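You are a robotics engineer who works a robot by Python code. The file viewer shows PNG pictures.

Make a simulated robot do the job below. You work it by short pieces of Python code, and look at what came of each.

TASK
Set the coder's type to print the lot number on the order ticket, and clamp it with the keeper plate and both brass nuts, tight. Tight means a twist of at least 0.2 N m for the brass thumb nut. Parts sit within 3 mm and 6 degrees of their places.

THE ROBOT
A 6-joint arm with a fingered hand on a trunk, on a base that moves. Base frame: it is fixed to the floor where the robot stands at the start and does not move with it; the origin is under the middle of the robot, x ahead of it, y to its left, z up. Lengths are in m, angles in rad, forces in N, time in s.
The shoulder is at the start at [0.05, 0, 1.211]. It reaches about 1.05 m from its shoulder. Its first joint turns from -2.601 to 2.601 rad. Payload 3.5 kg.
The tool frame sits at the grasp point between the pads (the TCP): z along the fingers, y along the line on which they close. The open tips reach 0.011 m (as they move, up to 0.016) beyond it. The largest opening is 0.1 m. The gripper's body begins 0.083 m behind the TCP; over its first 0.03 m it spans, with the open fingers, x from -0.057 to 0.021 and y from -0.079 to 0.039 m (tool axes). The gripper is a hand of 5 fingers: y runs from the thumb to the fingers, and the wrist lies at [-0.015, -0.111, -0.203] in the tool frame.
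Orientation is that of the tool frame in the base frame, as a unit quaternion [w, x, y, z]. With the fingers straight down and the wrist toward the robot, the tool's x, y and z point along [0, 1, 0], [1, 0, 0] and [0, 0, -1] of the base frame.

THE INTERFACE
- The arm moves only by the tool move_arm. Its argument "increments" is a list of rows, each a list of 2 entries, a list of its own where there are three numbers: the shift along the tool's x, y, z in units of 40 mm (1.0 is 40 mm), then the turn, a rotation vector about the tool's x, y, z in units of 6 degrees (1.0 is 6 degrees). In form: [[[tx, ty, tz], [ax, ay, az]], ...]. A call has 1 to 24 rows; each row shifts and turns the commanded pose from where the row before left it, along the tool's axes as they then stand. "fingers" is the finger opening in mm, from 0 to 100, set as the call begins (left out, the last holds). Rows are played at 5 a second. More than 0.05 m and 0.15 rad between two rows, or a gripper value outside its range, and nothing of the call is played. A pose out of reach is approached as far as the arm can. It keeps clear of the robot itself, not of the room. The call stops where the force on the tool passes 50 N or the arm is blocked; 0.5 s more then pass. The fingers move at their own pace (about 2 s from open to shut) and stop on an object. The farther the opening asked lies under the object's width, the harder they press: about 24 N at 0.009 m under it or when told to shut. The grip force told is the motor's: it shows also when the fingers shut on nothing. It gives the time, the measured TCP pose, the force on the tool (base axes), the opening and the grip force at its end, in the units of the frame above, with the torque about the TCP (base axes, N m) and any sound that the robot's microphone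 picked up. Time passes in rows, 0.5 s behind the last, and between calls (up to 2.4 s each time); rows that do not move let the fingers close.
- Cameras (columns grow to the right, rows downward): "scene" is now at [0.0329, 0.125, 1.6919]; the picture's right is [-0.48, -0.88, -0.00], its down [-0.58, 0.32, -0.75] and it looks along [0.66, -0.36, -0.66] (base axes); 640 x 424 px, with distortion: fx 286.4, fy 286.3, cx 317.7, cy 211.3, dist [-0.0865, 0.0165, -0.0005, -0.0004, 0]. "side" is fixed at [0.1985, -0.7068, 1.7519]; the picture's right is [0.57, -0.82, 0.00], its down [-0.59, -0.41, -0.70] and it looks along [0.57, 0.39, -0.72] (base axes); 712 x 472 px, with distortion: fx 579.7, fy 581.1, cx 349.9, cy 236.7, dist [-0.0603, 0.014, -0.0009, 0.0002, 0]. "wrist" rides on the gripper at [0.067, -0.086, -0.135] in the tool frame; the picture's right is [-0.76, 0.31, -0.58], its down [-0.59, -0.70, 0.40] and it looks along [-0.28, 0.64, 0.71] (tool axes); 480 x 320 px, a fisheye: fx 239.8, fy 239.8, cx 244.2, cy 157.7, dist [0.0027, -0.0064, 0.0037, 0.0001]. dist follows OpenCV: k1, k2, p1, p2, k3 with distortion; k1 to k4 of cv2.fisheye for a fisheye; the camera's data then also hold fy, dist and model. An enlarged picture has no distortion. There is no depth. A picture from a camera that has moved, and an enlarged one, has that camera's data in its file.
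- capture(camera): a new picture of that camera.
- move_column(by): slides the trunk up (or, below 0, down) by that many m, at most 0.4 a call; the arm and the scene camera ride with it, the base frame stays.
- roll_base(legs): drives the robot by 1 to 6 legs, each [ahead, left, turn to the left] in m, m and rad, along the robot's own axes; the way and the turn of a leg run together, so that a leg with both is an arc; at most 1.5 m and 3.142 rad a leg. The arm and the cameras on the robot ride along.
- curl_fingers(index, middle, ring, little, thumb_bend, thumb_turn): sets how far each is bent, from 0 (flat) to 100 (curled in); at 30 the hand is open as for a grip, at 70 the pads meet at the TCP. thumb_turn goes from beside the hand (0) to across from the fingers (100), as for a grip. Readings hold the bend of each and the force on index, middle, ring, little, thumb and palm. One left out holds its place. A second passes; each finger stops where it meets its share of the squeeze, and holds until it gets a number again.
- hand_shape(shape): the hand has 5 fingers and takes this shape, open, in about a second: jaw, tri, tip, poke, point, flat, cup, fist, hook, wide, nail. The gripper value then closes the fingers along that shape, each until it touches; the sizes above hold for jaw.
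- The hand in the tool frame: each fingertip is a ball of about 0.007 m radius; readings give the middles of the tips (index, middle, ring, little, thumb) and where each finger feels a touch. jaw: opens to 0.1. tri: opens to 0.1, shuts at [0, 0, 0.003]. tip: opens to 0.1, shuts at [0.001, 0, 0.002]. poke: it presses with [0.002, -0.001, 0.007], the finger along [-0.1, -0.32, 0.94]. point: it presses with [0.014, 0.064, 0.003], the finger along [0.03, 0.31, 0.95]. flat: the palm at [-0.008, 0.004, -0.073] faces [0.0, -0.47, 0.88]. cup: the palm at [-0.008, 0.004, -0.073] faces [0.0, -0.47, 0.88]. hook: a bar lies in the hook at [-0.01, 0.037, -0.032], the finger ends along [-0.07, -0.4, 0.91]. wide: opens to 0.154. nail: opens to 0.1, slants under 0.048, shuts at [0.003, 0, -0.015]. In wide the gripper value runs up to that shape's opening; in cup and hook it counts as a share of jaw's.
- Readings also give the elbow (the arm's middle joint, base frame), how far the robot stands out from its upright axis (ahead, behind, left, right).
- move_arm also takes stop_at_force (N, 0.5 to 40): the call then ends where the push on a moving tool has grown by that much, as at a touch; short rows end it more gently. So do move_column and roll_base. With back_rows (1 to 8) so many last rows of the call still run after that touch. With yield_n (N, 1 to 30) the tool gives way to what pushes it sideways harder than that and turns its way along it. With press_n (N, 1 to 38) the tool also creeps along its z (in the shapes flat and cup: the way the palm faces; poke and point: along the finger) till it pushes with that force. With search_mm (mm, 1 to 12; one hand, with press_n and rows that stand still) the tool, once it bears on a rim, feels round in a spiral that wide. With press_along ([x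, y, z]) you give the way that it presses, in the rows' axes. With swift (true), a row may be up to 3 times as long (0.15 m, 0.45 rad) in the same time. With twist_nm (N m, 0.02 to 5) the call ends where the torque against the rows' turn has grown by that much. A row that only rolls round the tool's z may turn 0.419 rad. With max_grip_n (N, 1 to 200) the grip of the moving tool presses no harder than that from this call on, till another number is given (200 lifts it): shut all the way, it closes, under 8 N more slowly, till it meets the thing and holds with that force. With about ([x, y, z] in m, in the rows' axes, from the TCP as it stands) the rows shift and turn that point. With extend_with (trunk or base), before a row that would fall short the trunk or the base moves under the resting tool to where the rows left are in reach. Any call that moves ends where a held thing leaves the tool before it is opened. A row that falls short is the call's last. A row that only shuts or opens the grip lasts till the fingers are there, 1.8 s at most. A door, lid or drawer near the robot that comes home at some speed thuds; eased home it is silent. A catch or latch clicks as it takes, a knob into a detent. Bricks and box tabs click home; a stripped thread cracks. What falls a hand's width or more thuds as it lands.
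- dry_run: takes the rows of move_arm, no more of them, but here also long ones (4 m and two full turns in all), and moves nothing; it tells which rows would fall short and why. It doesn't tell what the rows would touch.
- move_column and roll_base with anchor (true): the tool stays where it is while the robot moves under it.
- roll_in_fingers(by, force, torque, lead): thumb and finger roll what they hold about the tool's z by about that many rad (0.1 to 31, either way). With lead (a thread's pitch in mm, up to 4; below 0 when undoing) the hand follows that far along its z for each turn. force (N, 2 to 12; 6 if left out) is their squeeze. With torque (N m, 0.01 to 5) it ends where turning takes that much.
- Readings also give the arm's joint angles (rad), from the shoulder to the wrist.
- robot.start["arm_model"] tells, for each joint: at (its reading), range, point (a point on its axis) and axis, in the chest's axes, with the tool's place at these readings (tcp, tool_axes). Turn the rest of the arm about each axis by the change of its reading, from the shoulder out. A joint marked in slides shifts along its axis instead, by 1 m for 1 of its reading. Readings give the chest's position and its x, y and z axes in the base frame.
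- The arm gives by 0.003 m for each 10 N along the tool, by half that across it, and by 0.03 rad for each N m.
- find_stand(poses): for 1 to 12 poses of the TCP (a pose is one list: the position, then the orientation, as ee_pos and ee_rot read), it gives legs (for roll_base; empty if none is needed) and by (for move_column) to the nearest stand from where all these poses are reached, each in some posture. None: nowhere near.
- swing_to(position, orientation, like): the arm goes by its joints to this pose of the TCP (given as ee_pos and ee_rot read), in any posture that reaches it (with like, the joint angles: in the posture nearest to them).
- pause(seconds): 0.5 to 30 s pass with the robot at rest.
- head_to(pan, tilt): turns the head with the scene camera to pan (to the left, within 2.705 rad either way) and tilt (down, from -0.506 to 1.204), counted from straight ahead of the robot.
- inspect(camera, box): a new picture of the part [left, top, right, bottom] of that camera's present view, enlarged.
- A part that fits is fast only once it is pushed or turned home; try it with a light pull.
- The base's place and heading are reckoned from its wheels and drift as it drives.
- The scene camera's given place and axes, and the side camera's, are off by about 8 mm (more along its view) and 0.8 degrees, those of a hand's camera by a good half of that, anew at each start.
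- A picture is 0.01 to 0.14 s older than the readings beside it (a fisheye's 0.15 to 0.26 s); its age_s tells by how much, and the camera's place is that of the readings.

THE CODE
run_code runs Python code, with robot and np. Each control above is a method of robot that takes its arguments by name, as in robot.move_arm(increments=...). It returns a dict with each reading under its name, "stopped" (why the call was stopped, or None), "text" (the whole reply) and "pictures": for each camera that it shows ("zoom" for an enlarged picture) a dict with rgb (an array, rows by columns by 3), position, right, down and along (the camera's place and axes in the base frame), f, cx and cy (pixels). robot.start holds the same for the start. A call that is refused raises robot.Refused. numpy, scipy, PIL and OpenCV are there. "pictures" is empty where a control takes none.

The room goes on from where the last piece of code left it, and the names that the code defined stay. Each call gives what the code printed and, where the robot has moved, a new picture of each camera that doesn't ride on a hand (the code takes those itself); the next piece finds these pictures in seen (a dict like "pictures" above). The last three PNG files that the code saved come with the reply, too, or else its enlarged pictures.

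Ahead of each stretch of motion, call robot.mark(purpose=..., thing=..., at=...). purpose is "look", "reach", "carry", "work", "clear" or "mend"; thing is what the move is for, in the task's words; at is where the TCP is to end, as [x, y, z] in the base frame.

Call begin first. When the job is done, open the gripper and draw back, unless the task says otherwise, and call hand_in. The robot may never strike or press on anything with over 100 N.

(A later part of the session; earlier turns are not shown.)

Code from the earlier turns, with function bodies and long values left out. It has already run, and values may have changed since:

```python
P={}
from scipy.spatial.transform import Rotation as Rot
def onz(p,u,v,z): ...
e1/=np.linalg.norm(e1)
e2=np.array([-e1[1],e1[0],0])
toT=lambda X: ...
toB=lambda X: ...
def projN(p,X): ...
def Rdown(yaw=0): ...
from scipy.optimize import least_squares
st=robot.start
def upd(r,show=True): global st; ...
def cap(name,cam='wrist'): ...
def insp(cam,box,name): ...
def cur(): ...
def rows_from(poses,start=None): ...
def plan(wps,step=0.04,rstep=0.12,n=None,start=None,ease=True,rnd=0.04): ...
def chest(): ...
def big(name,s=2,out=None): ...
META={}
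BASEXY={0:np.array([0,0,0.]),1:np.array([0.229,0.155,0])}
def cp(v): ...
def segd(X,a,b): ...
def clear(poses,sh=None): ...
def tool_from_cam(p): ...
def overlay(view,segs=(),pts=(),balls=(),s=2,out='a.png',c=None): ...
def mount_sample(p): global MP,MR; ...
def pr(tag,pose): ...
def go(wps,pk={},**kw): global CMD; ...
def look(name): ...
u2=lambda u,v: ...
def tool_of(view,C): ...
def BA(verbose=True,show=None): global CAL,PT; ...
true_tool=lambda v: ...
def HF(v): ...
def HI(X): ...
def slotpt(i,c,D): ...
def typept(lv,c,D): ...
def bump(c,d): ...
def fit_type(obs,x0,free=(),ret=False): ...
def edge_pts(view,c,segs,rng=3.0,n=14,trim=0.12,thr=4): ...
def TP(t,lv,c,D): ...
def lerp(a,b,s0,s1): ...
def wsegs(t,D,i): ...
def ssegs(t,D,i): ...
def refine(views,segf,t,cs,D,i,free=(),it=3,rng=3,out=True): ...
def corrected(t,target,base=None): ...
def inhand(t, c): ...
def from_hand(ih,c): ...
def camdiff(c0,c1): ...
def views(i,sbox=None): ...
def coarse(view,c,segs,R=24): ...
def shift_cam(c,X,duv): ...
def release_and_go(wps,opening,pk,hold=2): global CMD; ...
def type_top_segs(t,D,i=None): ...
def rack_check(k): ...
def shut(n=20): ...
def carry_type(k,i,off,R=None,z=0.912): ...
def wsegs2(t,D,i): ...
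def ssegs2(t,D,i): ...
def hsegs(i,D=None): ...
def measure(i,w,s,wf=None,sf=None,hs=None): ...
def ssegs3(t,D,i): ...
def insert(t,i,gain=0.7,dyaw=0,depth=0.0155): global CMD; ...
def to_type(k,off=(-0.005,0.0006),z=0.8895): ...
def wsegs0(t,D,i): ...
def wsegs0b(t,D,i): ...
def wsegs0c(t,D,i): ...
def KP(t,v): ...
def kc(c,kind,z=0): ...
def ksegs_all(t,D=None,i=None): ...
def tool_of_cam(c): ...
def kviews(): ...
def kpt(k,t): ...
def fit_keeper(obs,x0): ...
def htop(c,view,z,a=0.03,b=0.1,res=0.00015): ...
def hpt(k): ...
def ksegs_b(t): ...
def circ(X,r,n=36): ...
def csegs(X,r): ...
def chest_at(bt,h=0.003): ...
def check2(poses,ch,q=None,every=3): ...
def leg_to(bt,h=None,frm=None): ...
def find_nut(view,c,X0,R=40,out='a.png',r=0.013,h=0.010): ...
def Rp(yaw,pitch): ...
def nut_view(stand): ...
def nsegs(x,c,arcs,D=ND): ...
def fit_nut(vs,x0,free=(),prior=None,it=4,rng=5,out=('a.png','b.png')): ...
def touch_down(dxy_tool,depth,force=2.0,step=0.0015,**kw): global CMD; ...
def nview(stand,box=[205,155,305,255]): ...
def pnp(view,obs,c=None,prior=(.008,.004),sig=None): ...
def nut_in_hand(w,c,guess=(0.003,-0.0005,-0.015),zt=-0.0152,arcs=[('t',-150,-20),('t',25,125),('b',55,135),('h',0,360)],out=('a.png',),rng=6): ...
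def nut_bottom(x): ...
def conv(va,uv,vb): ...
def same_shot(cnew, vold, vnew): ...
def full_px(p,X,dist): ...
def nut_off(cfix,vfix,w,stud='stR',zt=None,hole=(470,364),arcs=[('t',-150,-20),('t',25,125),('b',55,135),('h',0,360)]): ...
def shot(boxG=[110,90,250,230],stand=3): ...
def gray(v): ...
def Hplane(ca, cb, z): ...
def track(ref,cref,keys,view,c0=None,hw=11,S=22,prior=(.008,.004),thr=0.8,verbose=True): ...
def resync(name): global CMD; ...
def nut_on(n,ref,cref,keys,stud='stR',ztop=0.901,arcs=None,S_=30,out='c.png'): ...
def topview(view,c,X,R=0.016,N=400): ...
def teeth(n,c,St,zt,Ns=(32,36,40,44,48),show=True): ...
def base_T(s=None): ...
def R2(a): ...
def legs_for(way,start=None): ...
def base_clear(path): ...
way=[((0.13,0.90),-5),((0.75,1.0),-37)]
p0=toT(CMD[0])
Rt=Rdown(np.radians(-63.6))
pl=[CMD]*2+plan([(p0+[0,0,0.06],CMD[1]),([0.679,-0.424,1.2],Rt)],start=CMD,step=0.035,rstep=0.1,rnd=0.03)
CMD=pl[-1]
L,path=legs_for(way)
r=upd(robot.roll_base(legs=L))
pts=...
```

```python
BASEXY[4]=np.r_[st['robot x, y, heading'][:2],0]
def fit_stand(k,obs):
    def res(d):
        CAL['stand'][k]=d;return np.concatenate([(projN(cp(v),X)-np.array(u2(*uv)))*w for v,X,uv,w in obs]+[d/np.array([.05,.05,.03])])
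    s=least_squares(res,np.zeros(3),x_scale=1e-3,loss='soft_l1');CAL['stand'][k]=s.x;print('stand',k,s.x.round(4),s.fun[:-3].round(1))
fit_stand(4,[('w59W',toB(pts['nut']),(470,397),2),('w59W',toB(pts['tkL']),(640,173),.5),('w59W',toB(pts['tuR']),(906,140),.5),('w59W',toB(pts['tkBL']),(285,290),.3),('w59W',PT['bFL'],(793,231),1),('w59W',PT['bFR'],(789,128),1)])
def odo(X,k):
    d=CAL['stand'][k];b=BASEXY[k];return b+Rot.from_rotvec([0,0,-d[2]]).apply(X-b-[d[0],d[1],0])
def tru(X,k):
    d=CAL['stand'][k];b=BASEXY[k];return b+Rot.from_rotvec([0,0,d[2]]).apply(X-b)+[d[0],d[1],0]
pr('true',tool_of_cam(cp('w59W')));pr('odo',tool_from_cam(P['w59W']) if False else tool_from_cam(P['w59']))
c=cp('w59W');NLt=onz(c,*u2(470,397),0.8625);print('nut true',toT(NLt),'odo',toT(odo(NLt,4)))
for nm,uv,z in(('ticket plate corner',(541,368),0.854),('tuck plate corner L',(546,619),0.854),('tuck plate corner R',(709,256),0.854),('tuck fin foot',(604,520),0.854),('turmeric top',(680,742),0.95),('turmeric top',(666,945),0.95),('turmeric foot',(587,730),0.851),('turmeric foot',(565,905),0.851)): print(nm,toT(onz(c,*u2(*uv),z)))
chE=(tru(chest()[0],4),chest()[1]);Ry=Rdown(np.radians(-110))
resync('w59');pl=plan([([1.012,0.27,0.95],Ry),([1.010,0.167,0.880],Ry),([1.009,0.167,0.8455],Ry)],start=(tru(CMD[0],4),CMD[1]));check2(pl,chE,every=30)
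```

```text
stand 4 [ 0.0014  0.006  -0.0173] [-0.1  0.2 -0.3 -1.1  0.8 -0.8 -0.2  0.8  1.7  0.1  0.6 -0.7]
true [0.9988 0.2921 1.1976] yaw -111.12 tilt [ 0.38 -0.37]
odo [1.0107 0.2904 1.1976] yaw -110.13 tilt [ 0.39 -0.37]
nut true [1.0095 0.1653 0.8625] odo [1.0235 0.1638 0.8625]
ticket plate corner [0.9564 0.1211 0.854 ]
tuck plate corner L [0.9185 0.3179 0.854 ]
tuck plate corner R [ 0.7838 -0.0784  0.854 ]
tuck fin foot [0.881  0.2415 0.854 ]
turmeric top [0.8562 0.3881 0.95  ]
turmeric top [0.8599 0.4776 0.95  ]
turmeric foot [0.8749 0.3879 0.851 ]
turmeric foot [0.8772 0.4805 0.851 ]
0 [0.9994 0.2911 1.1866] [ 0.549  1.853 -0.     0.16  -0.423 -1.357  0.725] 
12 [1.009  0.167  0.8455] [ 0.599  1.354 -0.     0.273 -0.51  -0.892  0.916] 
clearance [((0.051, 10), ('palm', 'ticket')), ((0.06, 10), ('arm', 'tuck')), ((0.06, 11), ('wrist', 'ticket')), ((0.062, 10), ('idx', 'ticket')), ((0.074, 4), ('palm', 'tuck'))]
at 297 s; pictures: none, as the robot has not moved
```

```python
Ry=Rdown(np.radians(-109.5));No=odo(NLt,4);tp=No-Ry@np.array([0.0021,-0.0004,0]);tp[2]=0.872
w1=toT(odo(toB([1.012,0.265,0.955]),4))
robot.mark(purpose='reach',thing='left brass nut',at=[float(tp[0]),float(tp[1]),0.846])
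pl=plan([(w1,Ry),(toT(tp)+[0,0.012,0.012],Ry),(toT(tp),Ry)],start=CMD,step=0.03,rnd=0.05);pl+=[pl[-1]]*2
check2([(tru(p,4),R) for p,R in pl],chE,every=30);print(len(pl))
r=upd(robot.move_arm(increments=rows_from(pl,CMD),fingers=38));CMD=pl[-1];print(r['stopped'],r['finger forces'])
w=nview(4,box=[180,150,300,270]);big(w,out='a.png');print(w)
```

```text
0 [0.9993 0.2912 1.1891] [ 0.549  1.857 -0.     0.16  -0.423 -1.36   0.723] 
16 [1.0073 0.1656 0.872 ] [ 0.603  1.388 -0.     0.268 -0.491 -0.917  0.881] 
clearance [((0.053, 16), ('palm', 'ticket')), ((0.056, 14), ('arm', 'tuck')), ((0.056, 14), ('wrist', 'ticket')), ((0.065, 12), ('idx', 'ticket')), ((0.075, 5), ('palm', 'tuck'))]
17
t 301.2 T [1.0199 0.1661 0.8715] yaw -109.65 tilt [-0.12 -0.1 ] F [-0.2 -0.1 -0.2] Tq [-0.008 -0.012 -0.02 ] open 0.0385 grip 0.0 stop None
None [0.0, 0.0, 0.1, 0.1, 0.0, 0.0]
w57N
at 301 s; pictures: scene, side, w57N.png, a.png
```

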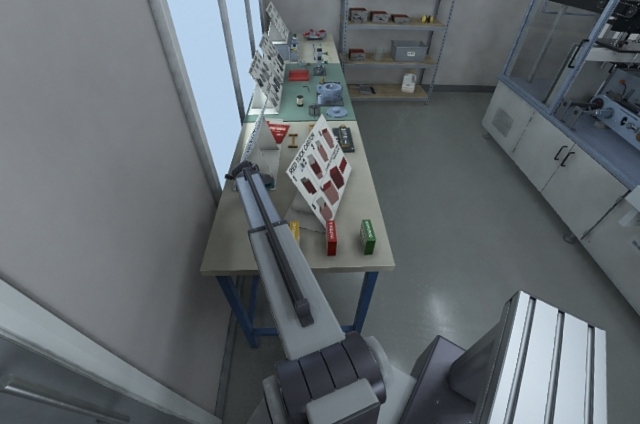

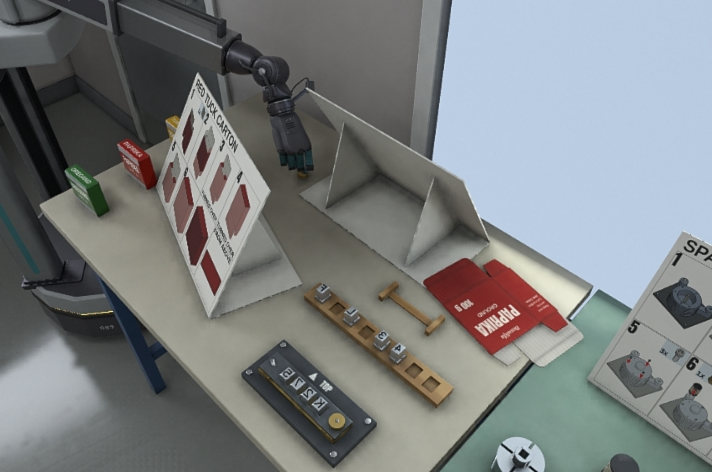

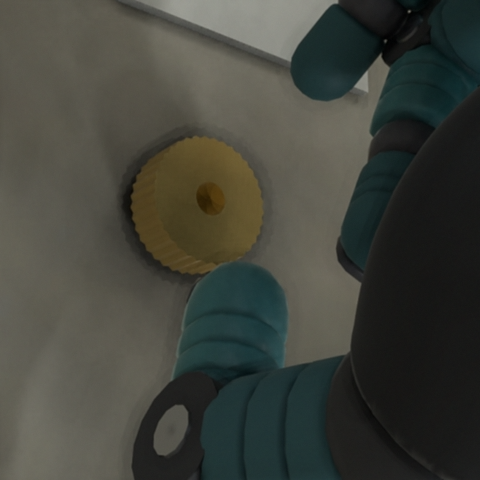

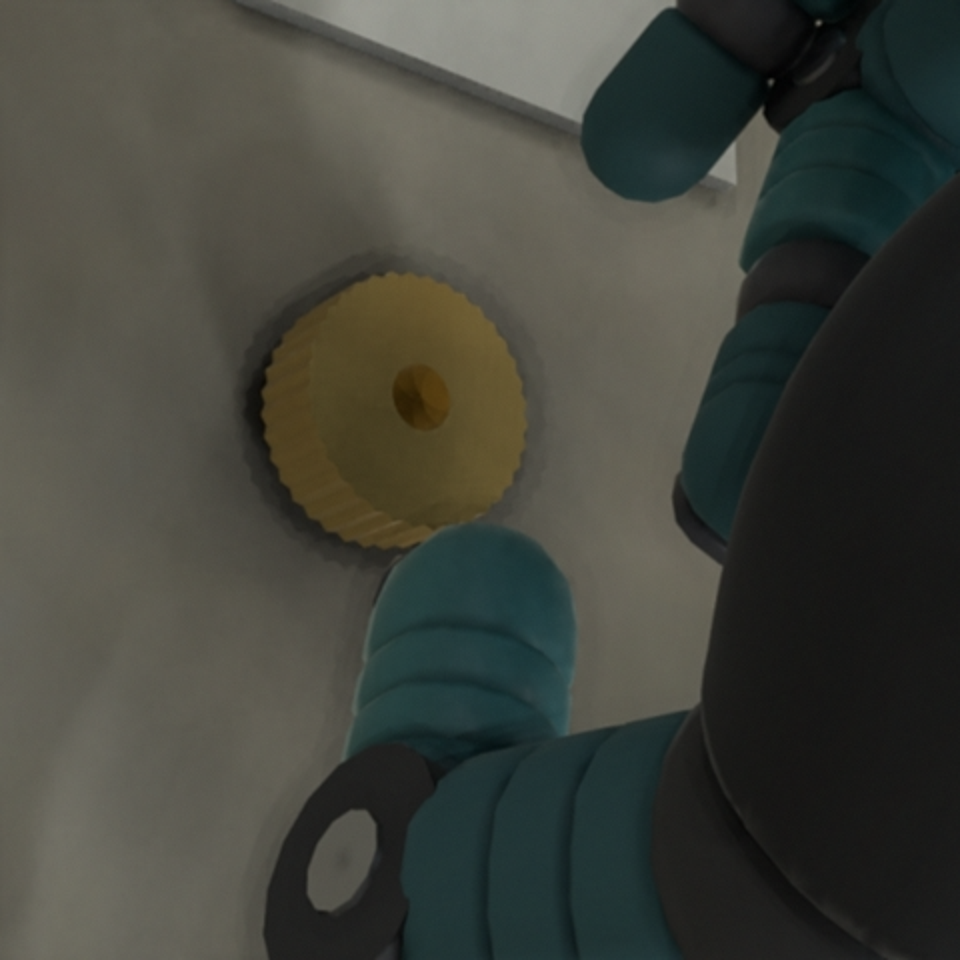

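```python
c=cp('w57N');p,R=tool_of_cam(c);yw=-110
for zt in (0.8615,0.8625,0.8635):
    X=onz(c,*u2(421,398),zt)
    x,D=fit_nut([('w57N',c,[('t',-150+yw,10+yw),('b',55+yw,135+yw),('b',140+yw,165+yw),('h',0,360)])],np.r_[X,0,0],free=('r',),prior=np.array([.01,.01,.00003,.001,.001]),rng=4,out=('a.png',))
    print(zt,'in tool',(R.T@(x[:3]-p)*1000).round(2))
pr('true',(p,R))
```

```text
nut top [1.0085 0.1656 0.8615] sd mm [0.04 0.04 0.03] tilt deg [-0. -0.] [0.1 0.1] {'r': 12.96}
0.8615 in tool [2.79 1.13 9.76]
nut top [1.0091 0.166  0.8625] sd mm [0.04 0.04 0.03] tilt deg [-0. -0.] [0.1 0.1] {'r': 12.86}
0.8625 in tool [3.22 0.53 8.76]
nut top [1.0097 0.1664 0.8635] sd mm [0.04 0.04 0.03] tilt deg [-0. -0.] [0.1 0.1] {'r': 12.75}
0.8635 in tool [ 3.65 -0.07  7.75]
true [1.0063 0.1677 0.8713] yaw -110.61 tilt [-0.15 -0.14]
at 301 s; pictures: a.png
```

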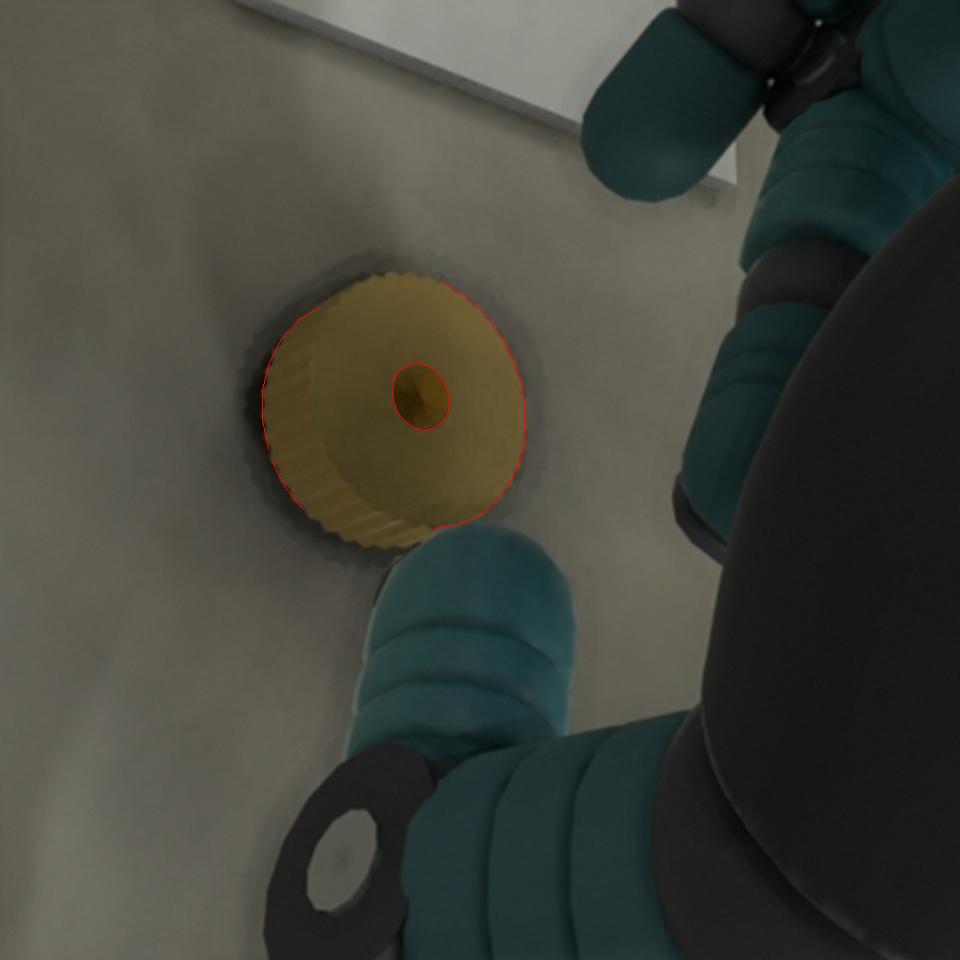

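```python
c0=CMD[0]+CMD[1]@np.array([0.0002,0.0009,0]);R=CMD[1]
pl=[(c0-[0,0,d],R) for d in(0.005,0.010,0.015,0.019,0.022,0.024,0.0255,0.027,0.0285,0.030)]
r=upd(robot.move_arm(increments=rows_from(pl,CMD),stop_at_force=2.5));print(r['finger forces'],r.get('touch'))
if r['stopped'] and r['ee_pos'][2]<0.849:
    r=upd(robot.move_arm(increments=[[[0,0,0],[0,0,0]]]*8,fingers=0,max_grip_n=5,press_n=3));print(r['finger forces'],r['fingertips'],r.get('touch'))
w=nview(4);big(w,out='a.png');print(w)
```

```text
t 303.9 T [1.0195 0.1644 0.8447] yaw -109.65 tilt [-0.12 -0.1 ] F [-0.7 -0.3  0.2] Tq [-0.007  0.039 -0.01 ] open 0.0385 grip 0.1 stop stopped in row 10: the force on the tool changed by as much as was asked; the commanded pose now lies on the row's line, as far along as the tool got
[0.9, 0.0, 0.0, 0.0, 0.0, 0.0] [[0.0046, 0.0272, -0.0041], None, None, None, None]
t 307.0 T [1.0202 0.1657 0.8438] yaw -109.65 tilt [-0.12 -0.1 ] F [-1.   0.3  2.7] Tq [-0.039 -0.007  0.   ] open 0.0208 grip 4.7 stop None
[8.2, 0.0, 0.1, 0.0, 6.4, 0.0] [[0.003, 0.0166, -0.0145], [-0.0078, -0.0147, -0.0456], [-0.0224, -0.0194, -0.053], [-0.0316, -0.0174, -0.0616], [0.0018, -0.0193, -0.016]] [[0.004, 0.0122, -0.0117], None, None, None, [0.0031, -0.0128, -0.0145]]
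w58N
at 307 s; pictures: scene, side, w58N.png, a.png
```

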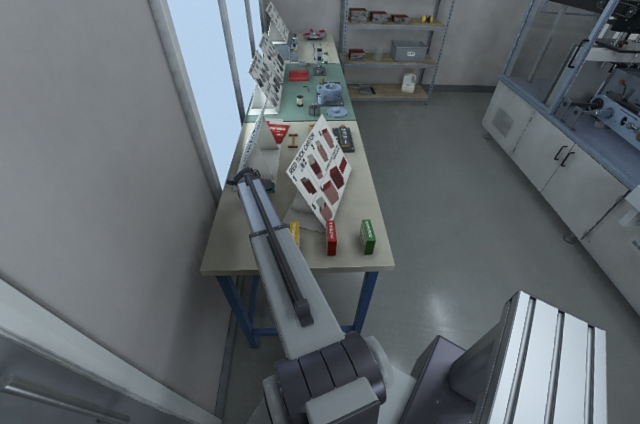

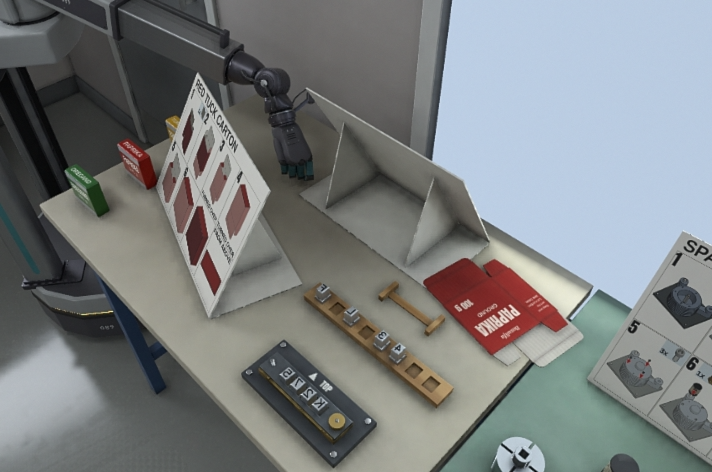

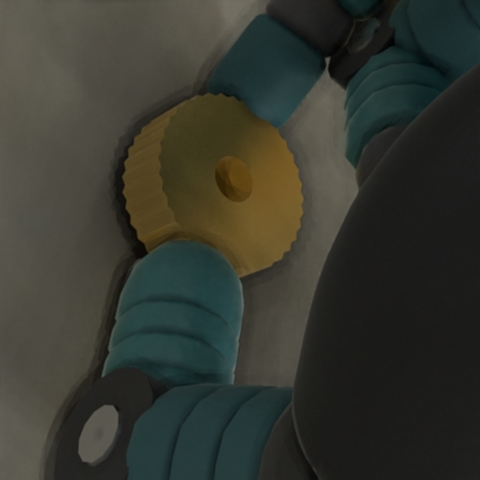

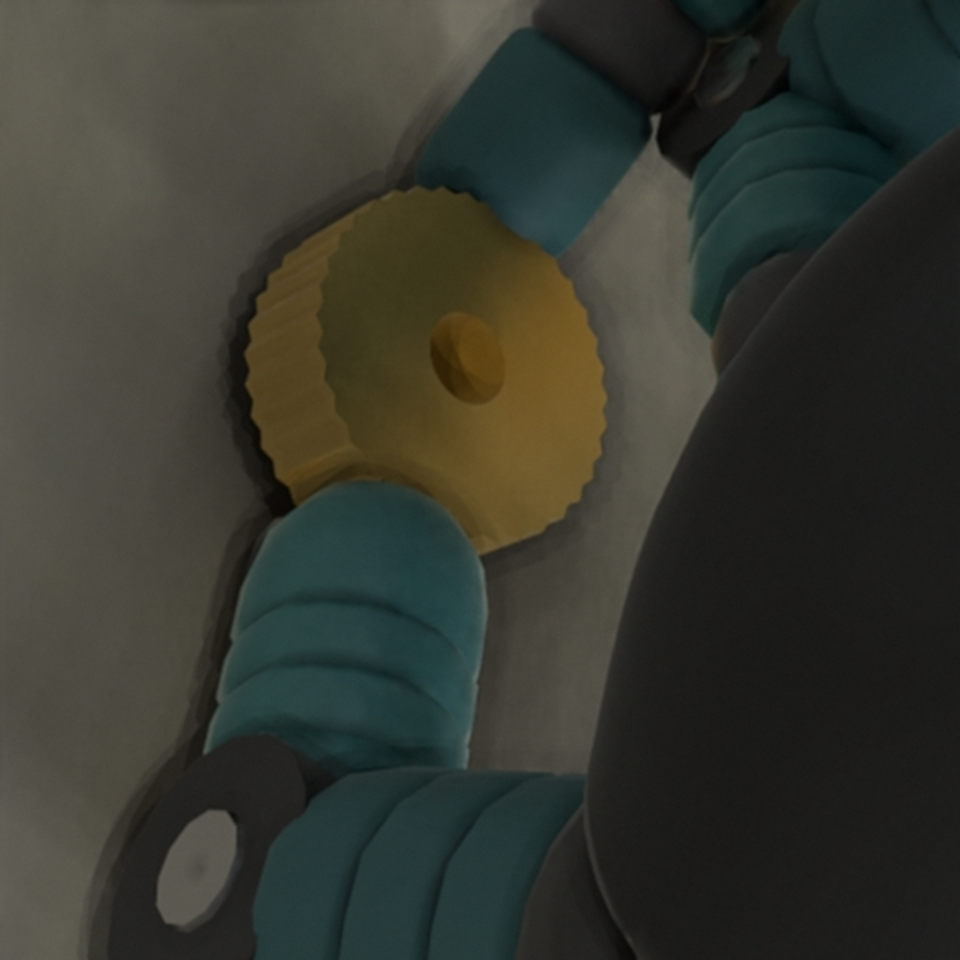

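```python
cap('tmp');resync('tmp');p0=toT(CMD[0]);R=CMD[1]
robot.mark(purpose='carry',thing='left brass nut',at=[float(v) for v in toB([0.609,-0.197,0.895])])
up=[(CMD[0]+[0,0,d],R) for d in(0.004,0.012,0.020,0.028)]
w2=toT(odo(toB([1.0,0.29,1.2]),4));w2[2]=1.2
pl=up+plan([(p0+[0,0.006,0.04],R),(w1,R),(w2,R)],start=up[-1],step=0.03,rnd=0.05);pl+=[pl[-1]]
check2([(tru(p,4),R_) for p,R_ in pl],chE,every=30);print(len(pl))
r=upd(robot.move_arm(increments=rows_from(pl,CMD)));CMD=pl[-1];print(r['stopped'],r['finger forces'],r['fingertips'],r.get('touch'))
w=nview(4);big(w,out='a.png');print(w)
```

```text
0 [1.0058 0.1655 0.8479] [ 0.605  1.356 -0.     0.272 -0.504 -0.886  0.901] 
19 [1.   0.29 1.2 ] [ 0.549  1.873  0.     0.165 -0.42  -1.376  0.704] 
clearance [((0.053, 4), ('palm', 'ticket')), ((0.055, 3), ('arm', 'tuck')), ((0.057, 3), ('wrist', 'ticket')), ((0.064, 5), ('idx', 'ticket')), ((0.076, 10), ('wrist', 'tuck'))]
20
t 311.5 T [1.0126 0.2874 1.1987] yaw -109.65 tilt [ 0.11 -0.01] F [ 0.3  0.8 -0.3] Tq [-0.008 -0.012  0.   ] open 0.0215 grip 3.2 stop None
None [2.7, 0.1, 0.0, 0.0, 3.0, 0.0] [[0.0025, 0.0178, -0.0143], [-0.0072, -0.0156, -0.0418], [-0.0227, -0.0192, -0.0493], [-0.0317, -0.0166, -0.0577], [0.0032, -0.0198, -0.015]] [[0.0031, 0.0115, -0.0138], None, None, None, [0.0039, -0.0138, -0.0155]]
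w59N
at 311 s; pictures: scene, side, tmp.png, w59N.png, a.png
```

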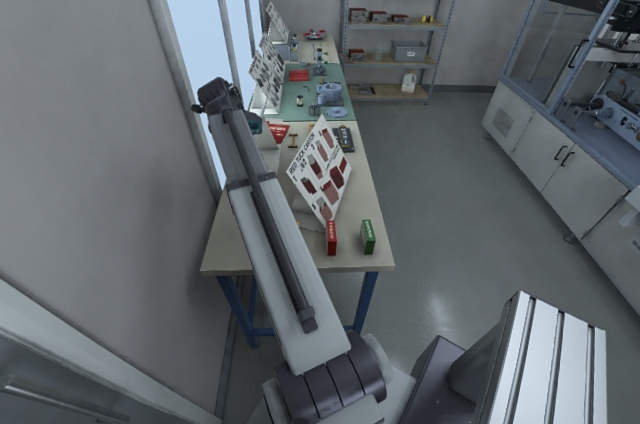

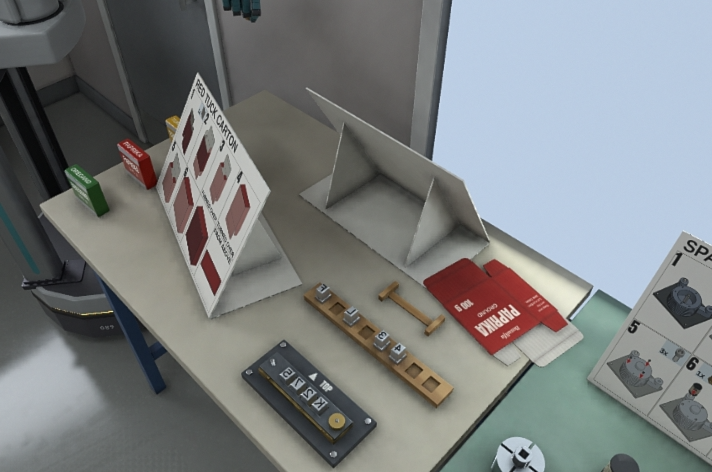

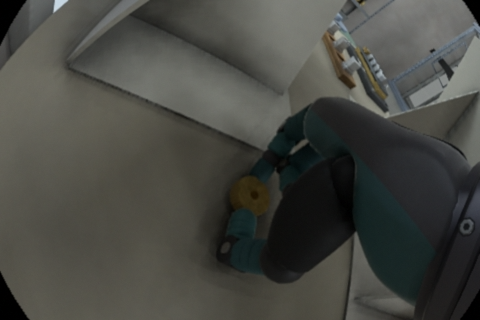

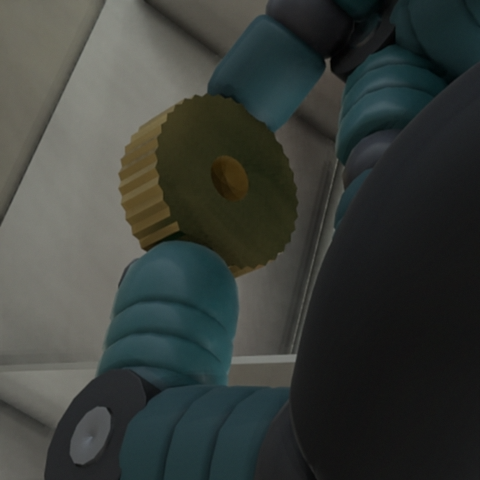

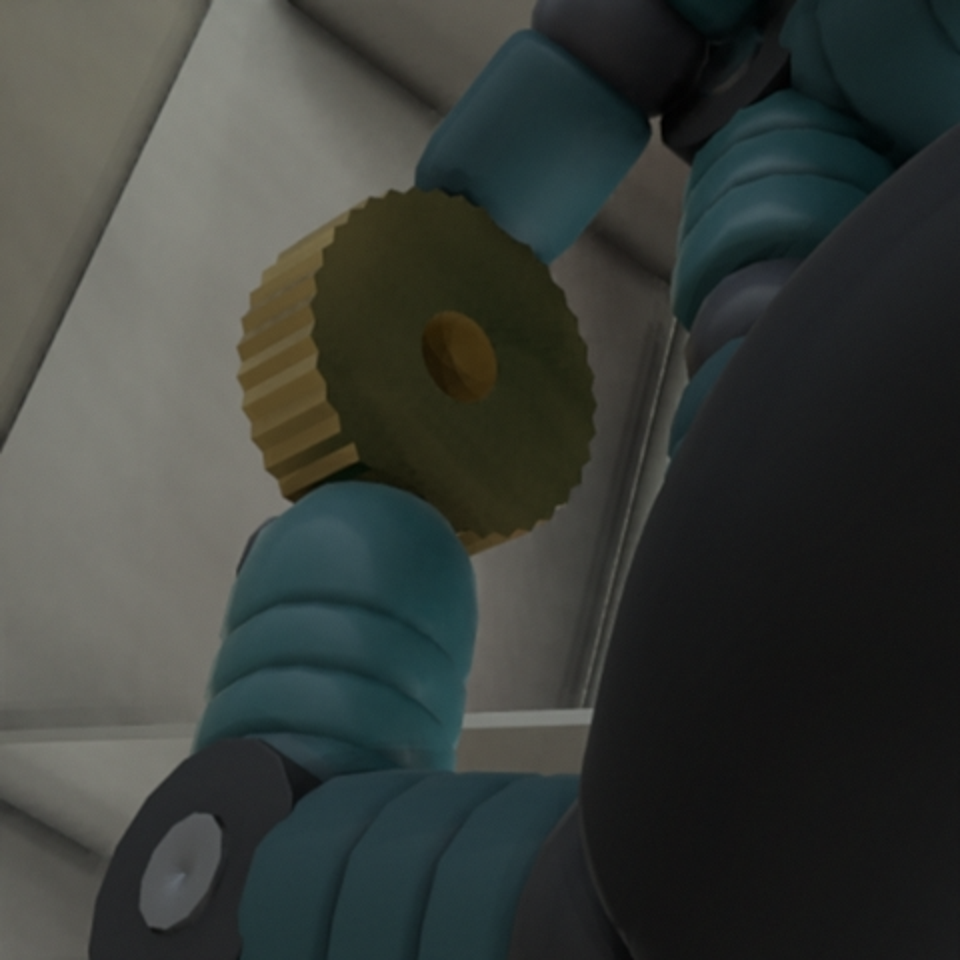

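```python
def nut_tool(w,hole,out='a.png',zt=-0.018,c=None):
    c=c or cp(w);p,R=tool_of_cam(c);yw=np.degrees(np.arctan2(R[:,1]@e2,R[:,1]@e1));X=onz(c,*u2(*hole),p[2]-zt)
    x,D=fit_nut([(w,c,[('t',-150+yw,-20+yw),('t',25+yw,135+yw),('b',55+yw,135+yw),('h',0,360)])],np.r_[X,0,0],prior=np.array([.01,.01,.01,.1,.1]),rng=5,out=(out,))
    t=R.T@(x[3]*e1+x[4]*e2);print(w,'top in tool',(R.T@(x[:3]-p)*1000).round(2),'tilt about tool x,y',np.degrees(t[:2]).round(1));return x
nut_tool('w58N',(467,358),'b.png');nut_tool('w59N',(459,357));nut_tool('w42N',(470,364),'c.png');
```

```text
nut top [1.0093 0.1658 0.8636] sd mm [0.23 0.11 0.28] tilt deg [-0.2 -0.6] [0.5 0.3] {}
w58N top in tool [  3.12  -1.43 -19.67] tilt about tool x,y [0.1 0.7]
nut top [1.0038 0.2892 1.218 ] sd mm [0.23 0.11 0.29] tilt deg [ 1.6 -1.5] [0.5 0.3] {}
w59N top in tool [  3.3   -1.11 -18.76] tilt about tool x,y [2.  0.8]
nut top [ 0.6106 -0.3483  0.9467] sd mm [0.17 0.19 0.29] tilt deg [1.1 1. ] [0.3 0.5] {}
w42N top in tool [  1.9   -0.56 -18.01] tilt about tool x,y [1.  1.1]
at 311 s; pictures: b.png, a.png, c.png
```

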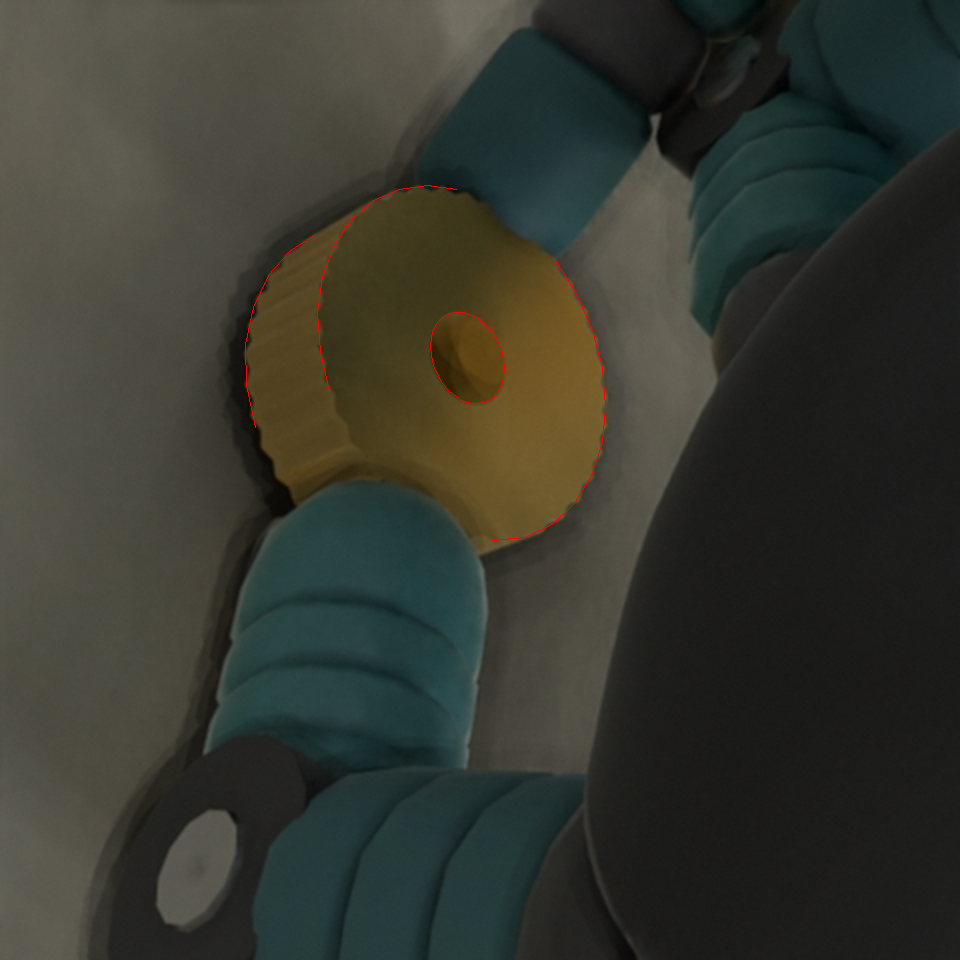

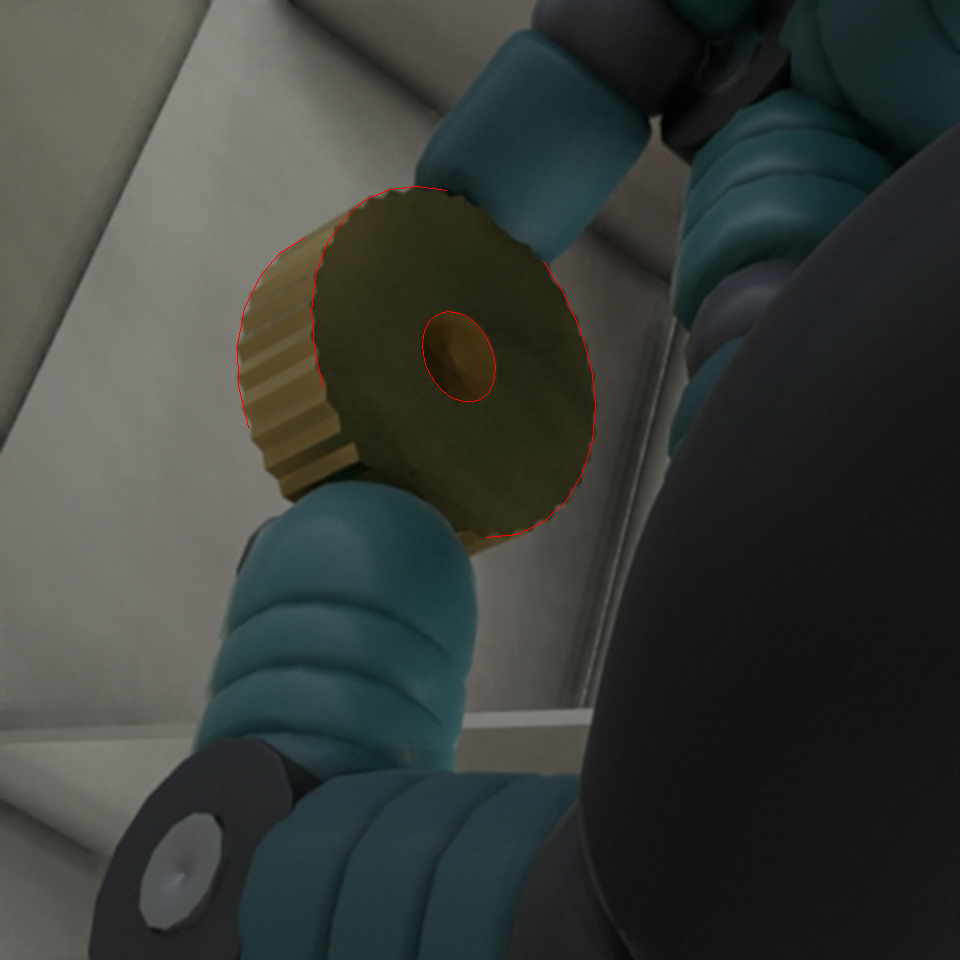

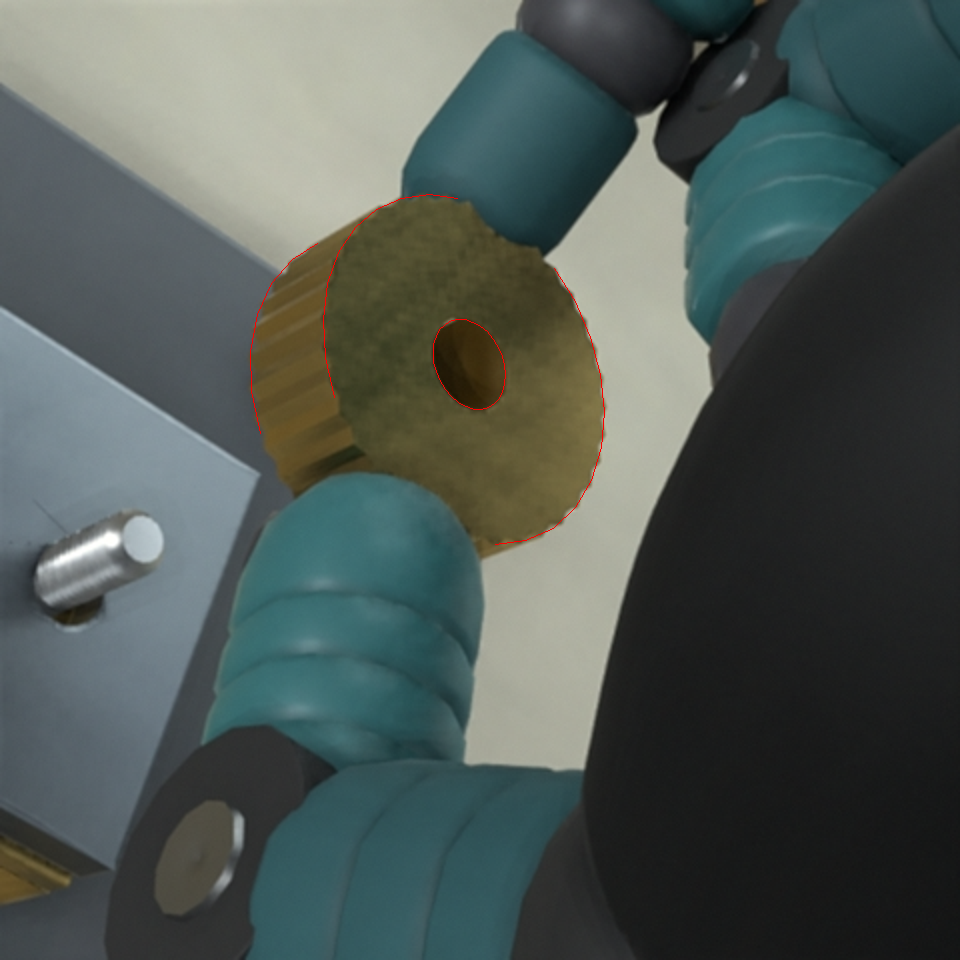

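```python
r=upd(robot.move_arm(increments=[[[0,0,0],[0,0,0]]]*2,fingers=0,max_grip_n=6));print(r['finger forces'],r['fingertips'],r.get('touch'))
w=nview(4);nut_tool(w,(459,357));
bo=np.r_[st['robot x, y, heading'][:2],0];bt=toT(tru(bo,4))[:2];ht=base_T()[1]+CAL['stand'][4][2];print(bt,np.degrees(ht))
wayB=[((0.17,0.86),-18),((0.0,0.27),-5)]
L,path=legs_for(wayB,start=(bt,ht));print(np.round(L,3));print('corner',min(np.linalg.norm(b-[0.52,0.533]) for b,h in path),'edge',min(b[1]-0.533 for b,h in path if b[0]>0.52))
rel=R2(-base_T()[1])@(toT(st['ee_pos'])[:2]-base_T()[0]);print([(b+R2(h)@rel).round(2) for b,h in path[::4]+path[-1:]])
```

```text
t 312.3 T [1.0127 0.2875 1.1987] yaw -109.65 tilt [ 0.11 -0.01] F [ 0.4 -0.1 -0.9] Tq [-0.025  0.026  0.   ] open 0.0213 grip 4.2 stop None
[4.2, 0.0, 0.0, 0.1, 4.2, 0.1] [[0.0025, 0.0178, -0.0143], [-0.0084, -0.0147, -0.0422], [-0.0235, -0.0192, -0.0488], [-0.0318, -0.0176, -0.056], [0.0031, -0.0187, -0.0147]] [[0.0029, 0.013, -0.0149], None, None, None, [0.0036, -0.0125, -0.0152]]
nut top [1.0039 0.2887 1.2178] sd mm [0.23 0.11 0.28] tilt deg [ 0.8 -0.8] [0.5 0.3] {}
w60N top in tool [  3.47  -0.73 -18.57] tilt about tool x,y [1.1 0.4]
[0.7474 1.0021] -37.670511490812906
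[[-0.446 -0.397  0.343]
 [-0.049 -0.613  0.227]]
corner 0.4264149003862087 edge 0.4420715671894848
[array([1.  , 0.29]), array([0.93, 0.3 ]), array([0.86, 0.3 ]), array([0.79, 0.29]), array([0.72, 0.29]), array([0.65, 0.27]), array([0.63, 0.2 ]), array([0.62, 0.11]), array([0.61, 0.02]), array([ 0.6 , -0.08]), array([ 0.6 , -0.17]), array([ 0.6 , -0.19])]
at 312 s; pictures: scene, side, w60N.png, a.png
```

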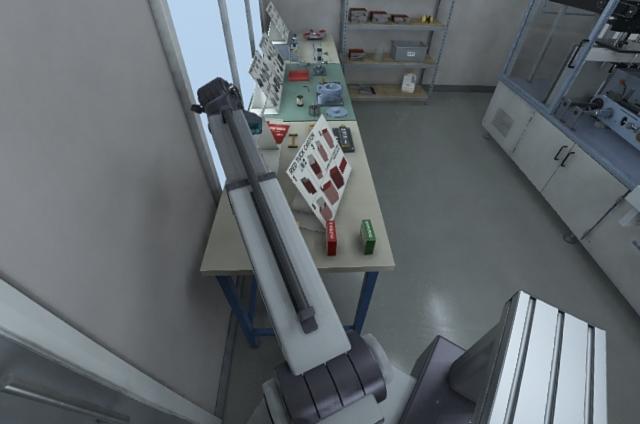

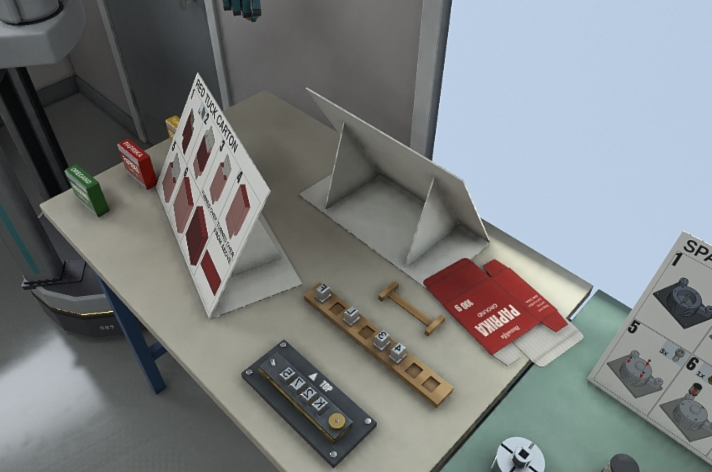

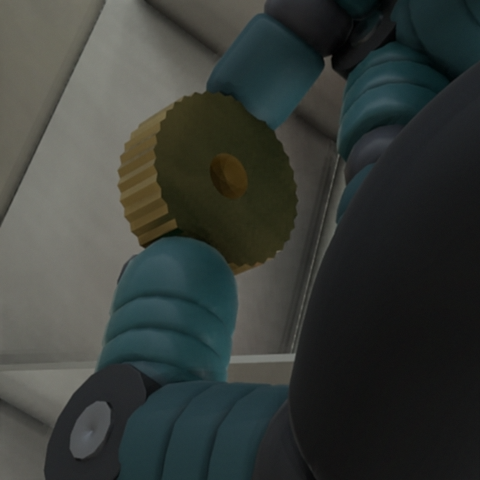

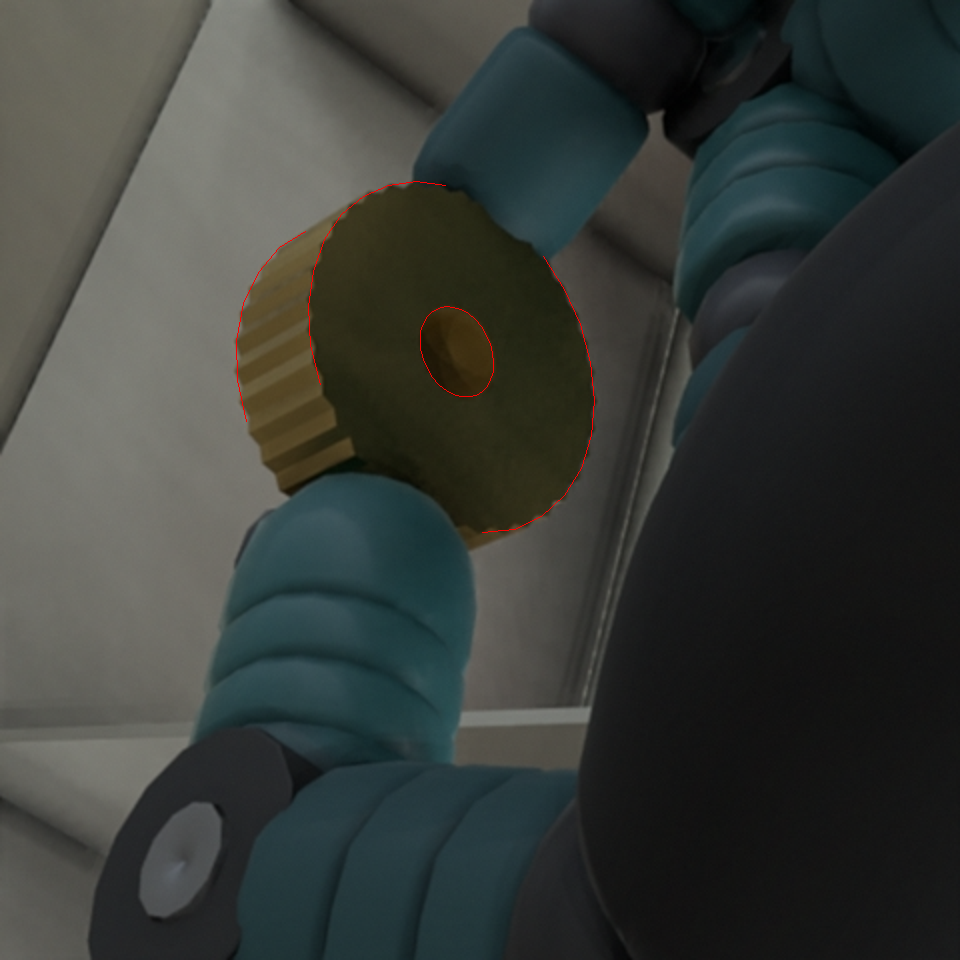

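```python
r=upd(robot.roll_base(legs=L));print(r['stopped'],r['finger forces'],r['fingertips']);print(base_T()[0],np.degrees(base_T()[1]))
BASEXY[5]=np.r_[st['robot x, y, heading'][:2],0]
# carry the drift of stand 4 over as a first guess
b5=tru(BASEXY[5],4);CAL['stand'][5]=np.r_[(b5-BASEXY[5])[:2],CAL['stand'][4][2]];print(CAL['stand'][5])
cap('w61');w=nview(5);nut_tool(w,(457,353),'c.png')
insp('wrist',[70,110,250,290],'w61W');META['w61W']=('wrist',5,'w61')
overlay('w61W',pts=[PT[k] for k in('bFL','bFR','bNR','bNL','stL','stR','TA')],out='a.png')
for k in('bFL','bFR','bNR','bNL','stL','stR','TA'): print(k,(projN(cp('w61W'),PT[k])*2).round())
```

```text
t 319.6 T [ 0.6188 -0.2073  1.2001] yaw -77.92 tilt [0. 0.] F [ 0.5 -0.  -1.3] Tq [0.008 0.012 0.04 ] open 0.0203 grip 2.4 stop None
None [4.1, 0.0, 0.1, 0.0, 4.3, 0.0] [[0.0028, 0.0168, -0.0133], [-0.008, -0.0148, -0.0421], [-0.0235, -0.0192, -0.0488], [-0.032, -0.0182, -0.0566], [0.0031, -0.0187, -0.0147]]
[0.0233 0.2577] -4.594256495490623
[-0.0089  0.0206 -0.0173]
nut top [ 0.6023 -0.1969  1.2178] sd mm [0.15 0.22 0.3 ] tilt deg [1.5 0.2] [0.5 0.4] {}
w61N top in tool [  3.62  -1.11 -18.4 ] tilt about tool x,y [1.5 0.1]
bFL [339. 586.]
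bFR [672. 280.]
bNR [770. 376.]
bNL [484. 709.]
stL [488. 595.]
stR [721. 348.]
TA [491. 433.]
at 320 s; pictures: scene, side, c.png, w61W.png, a.png
```

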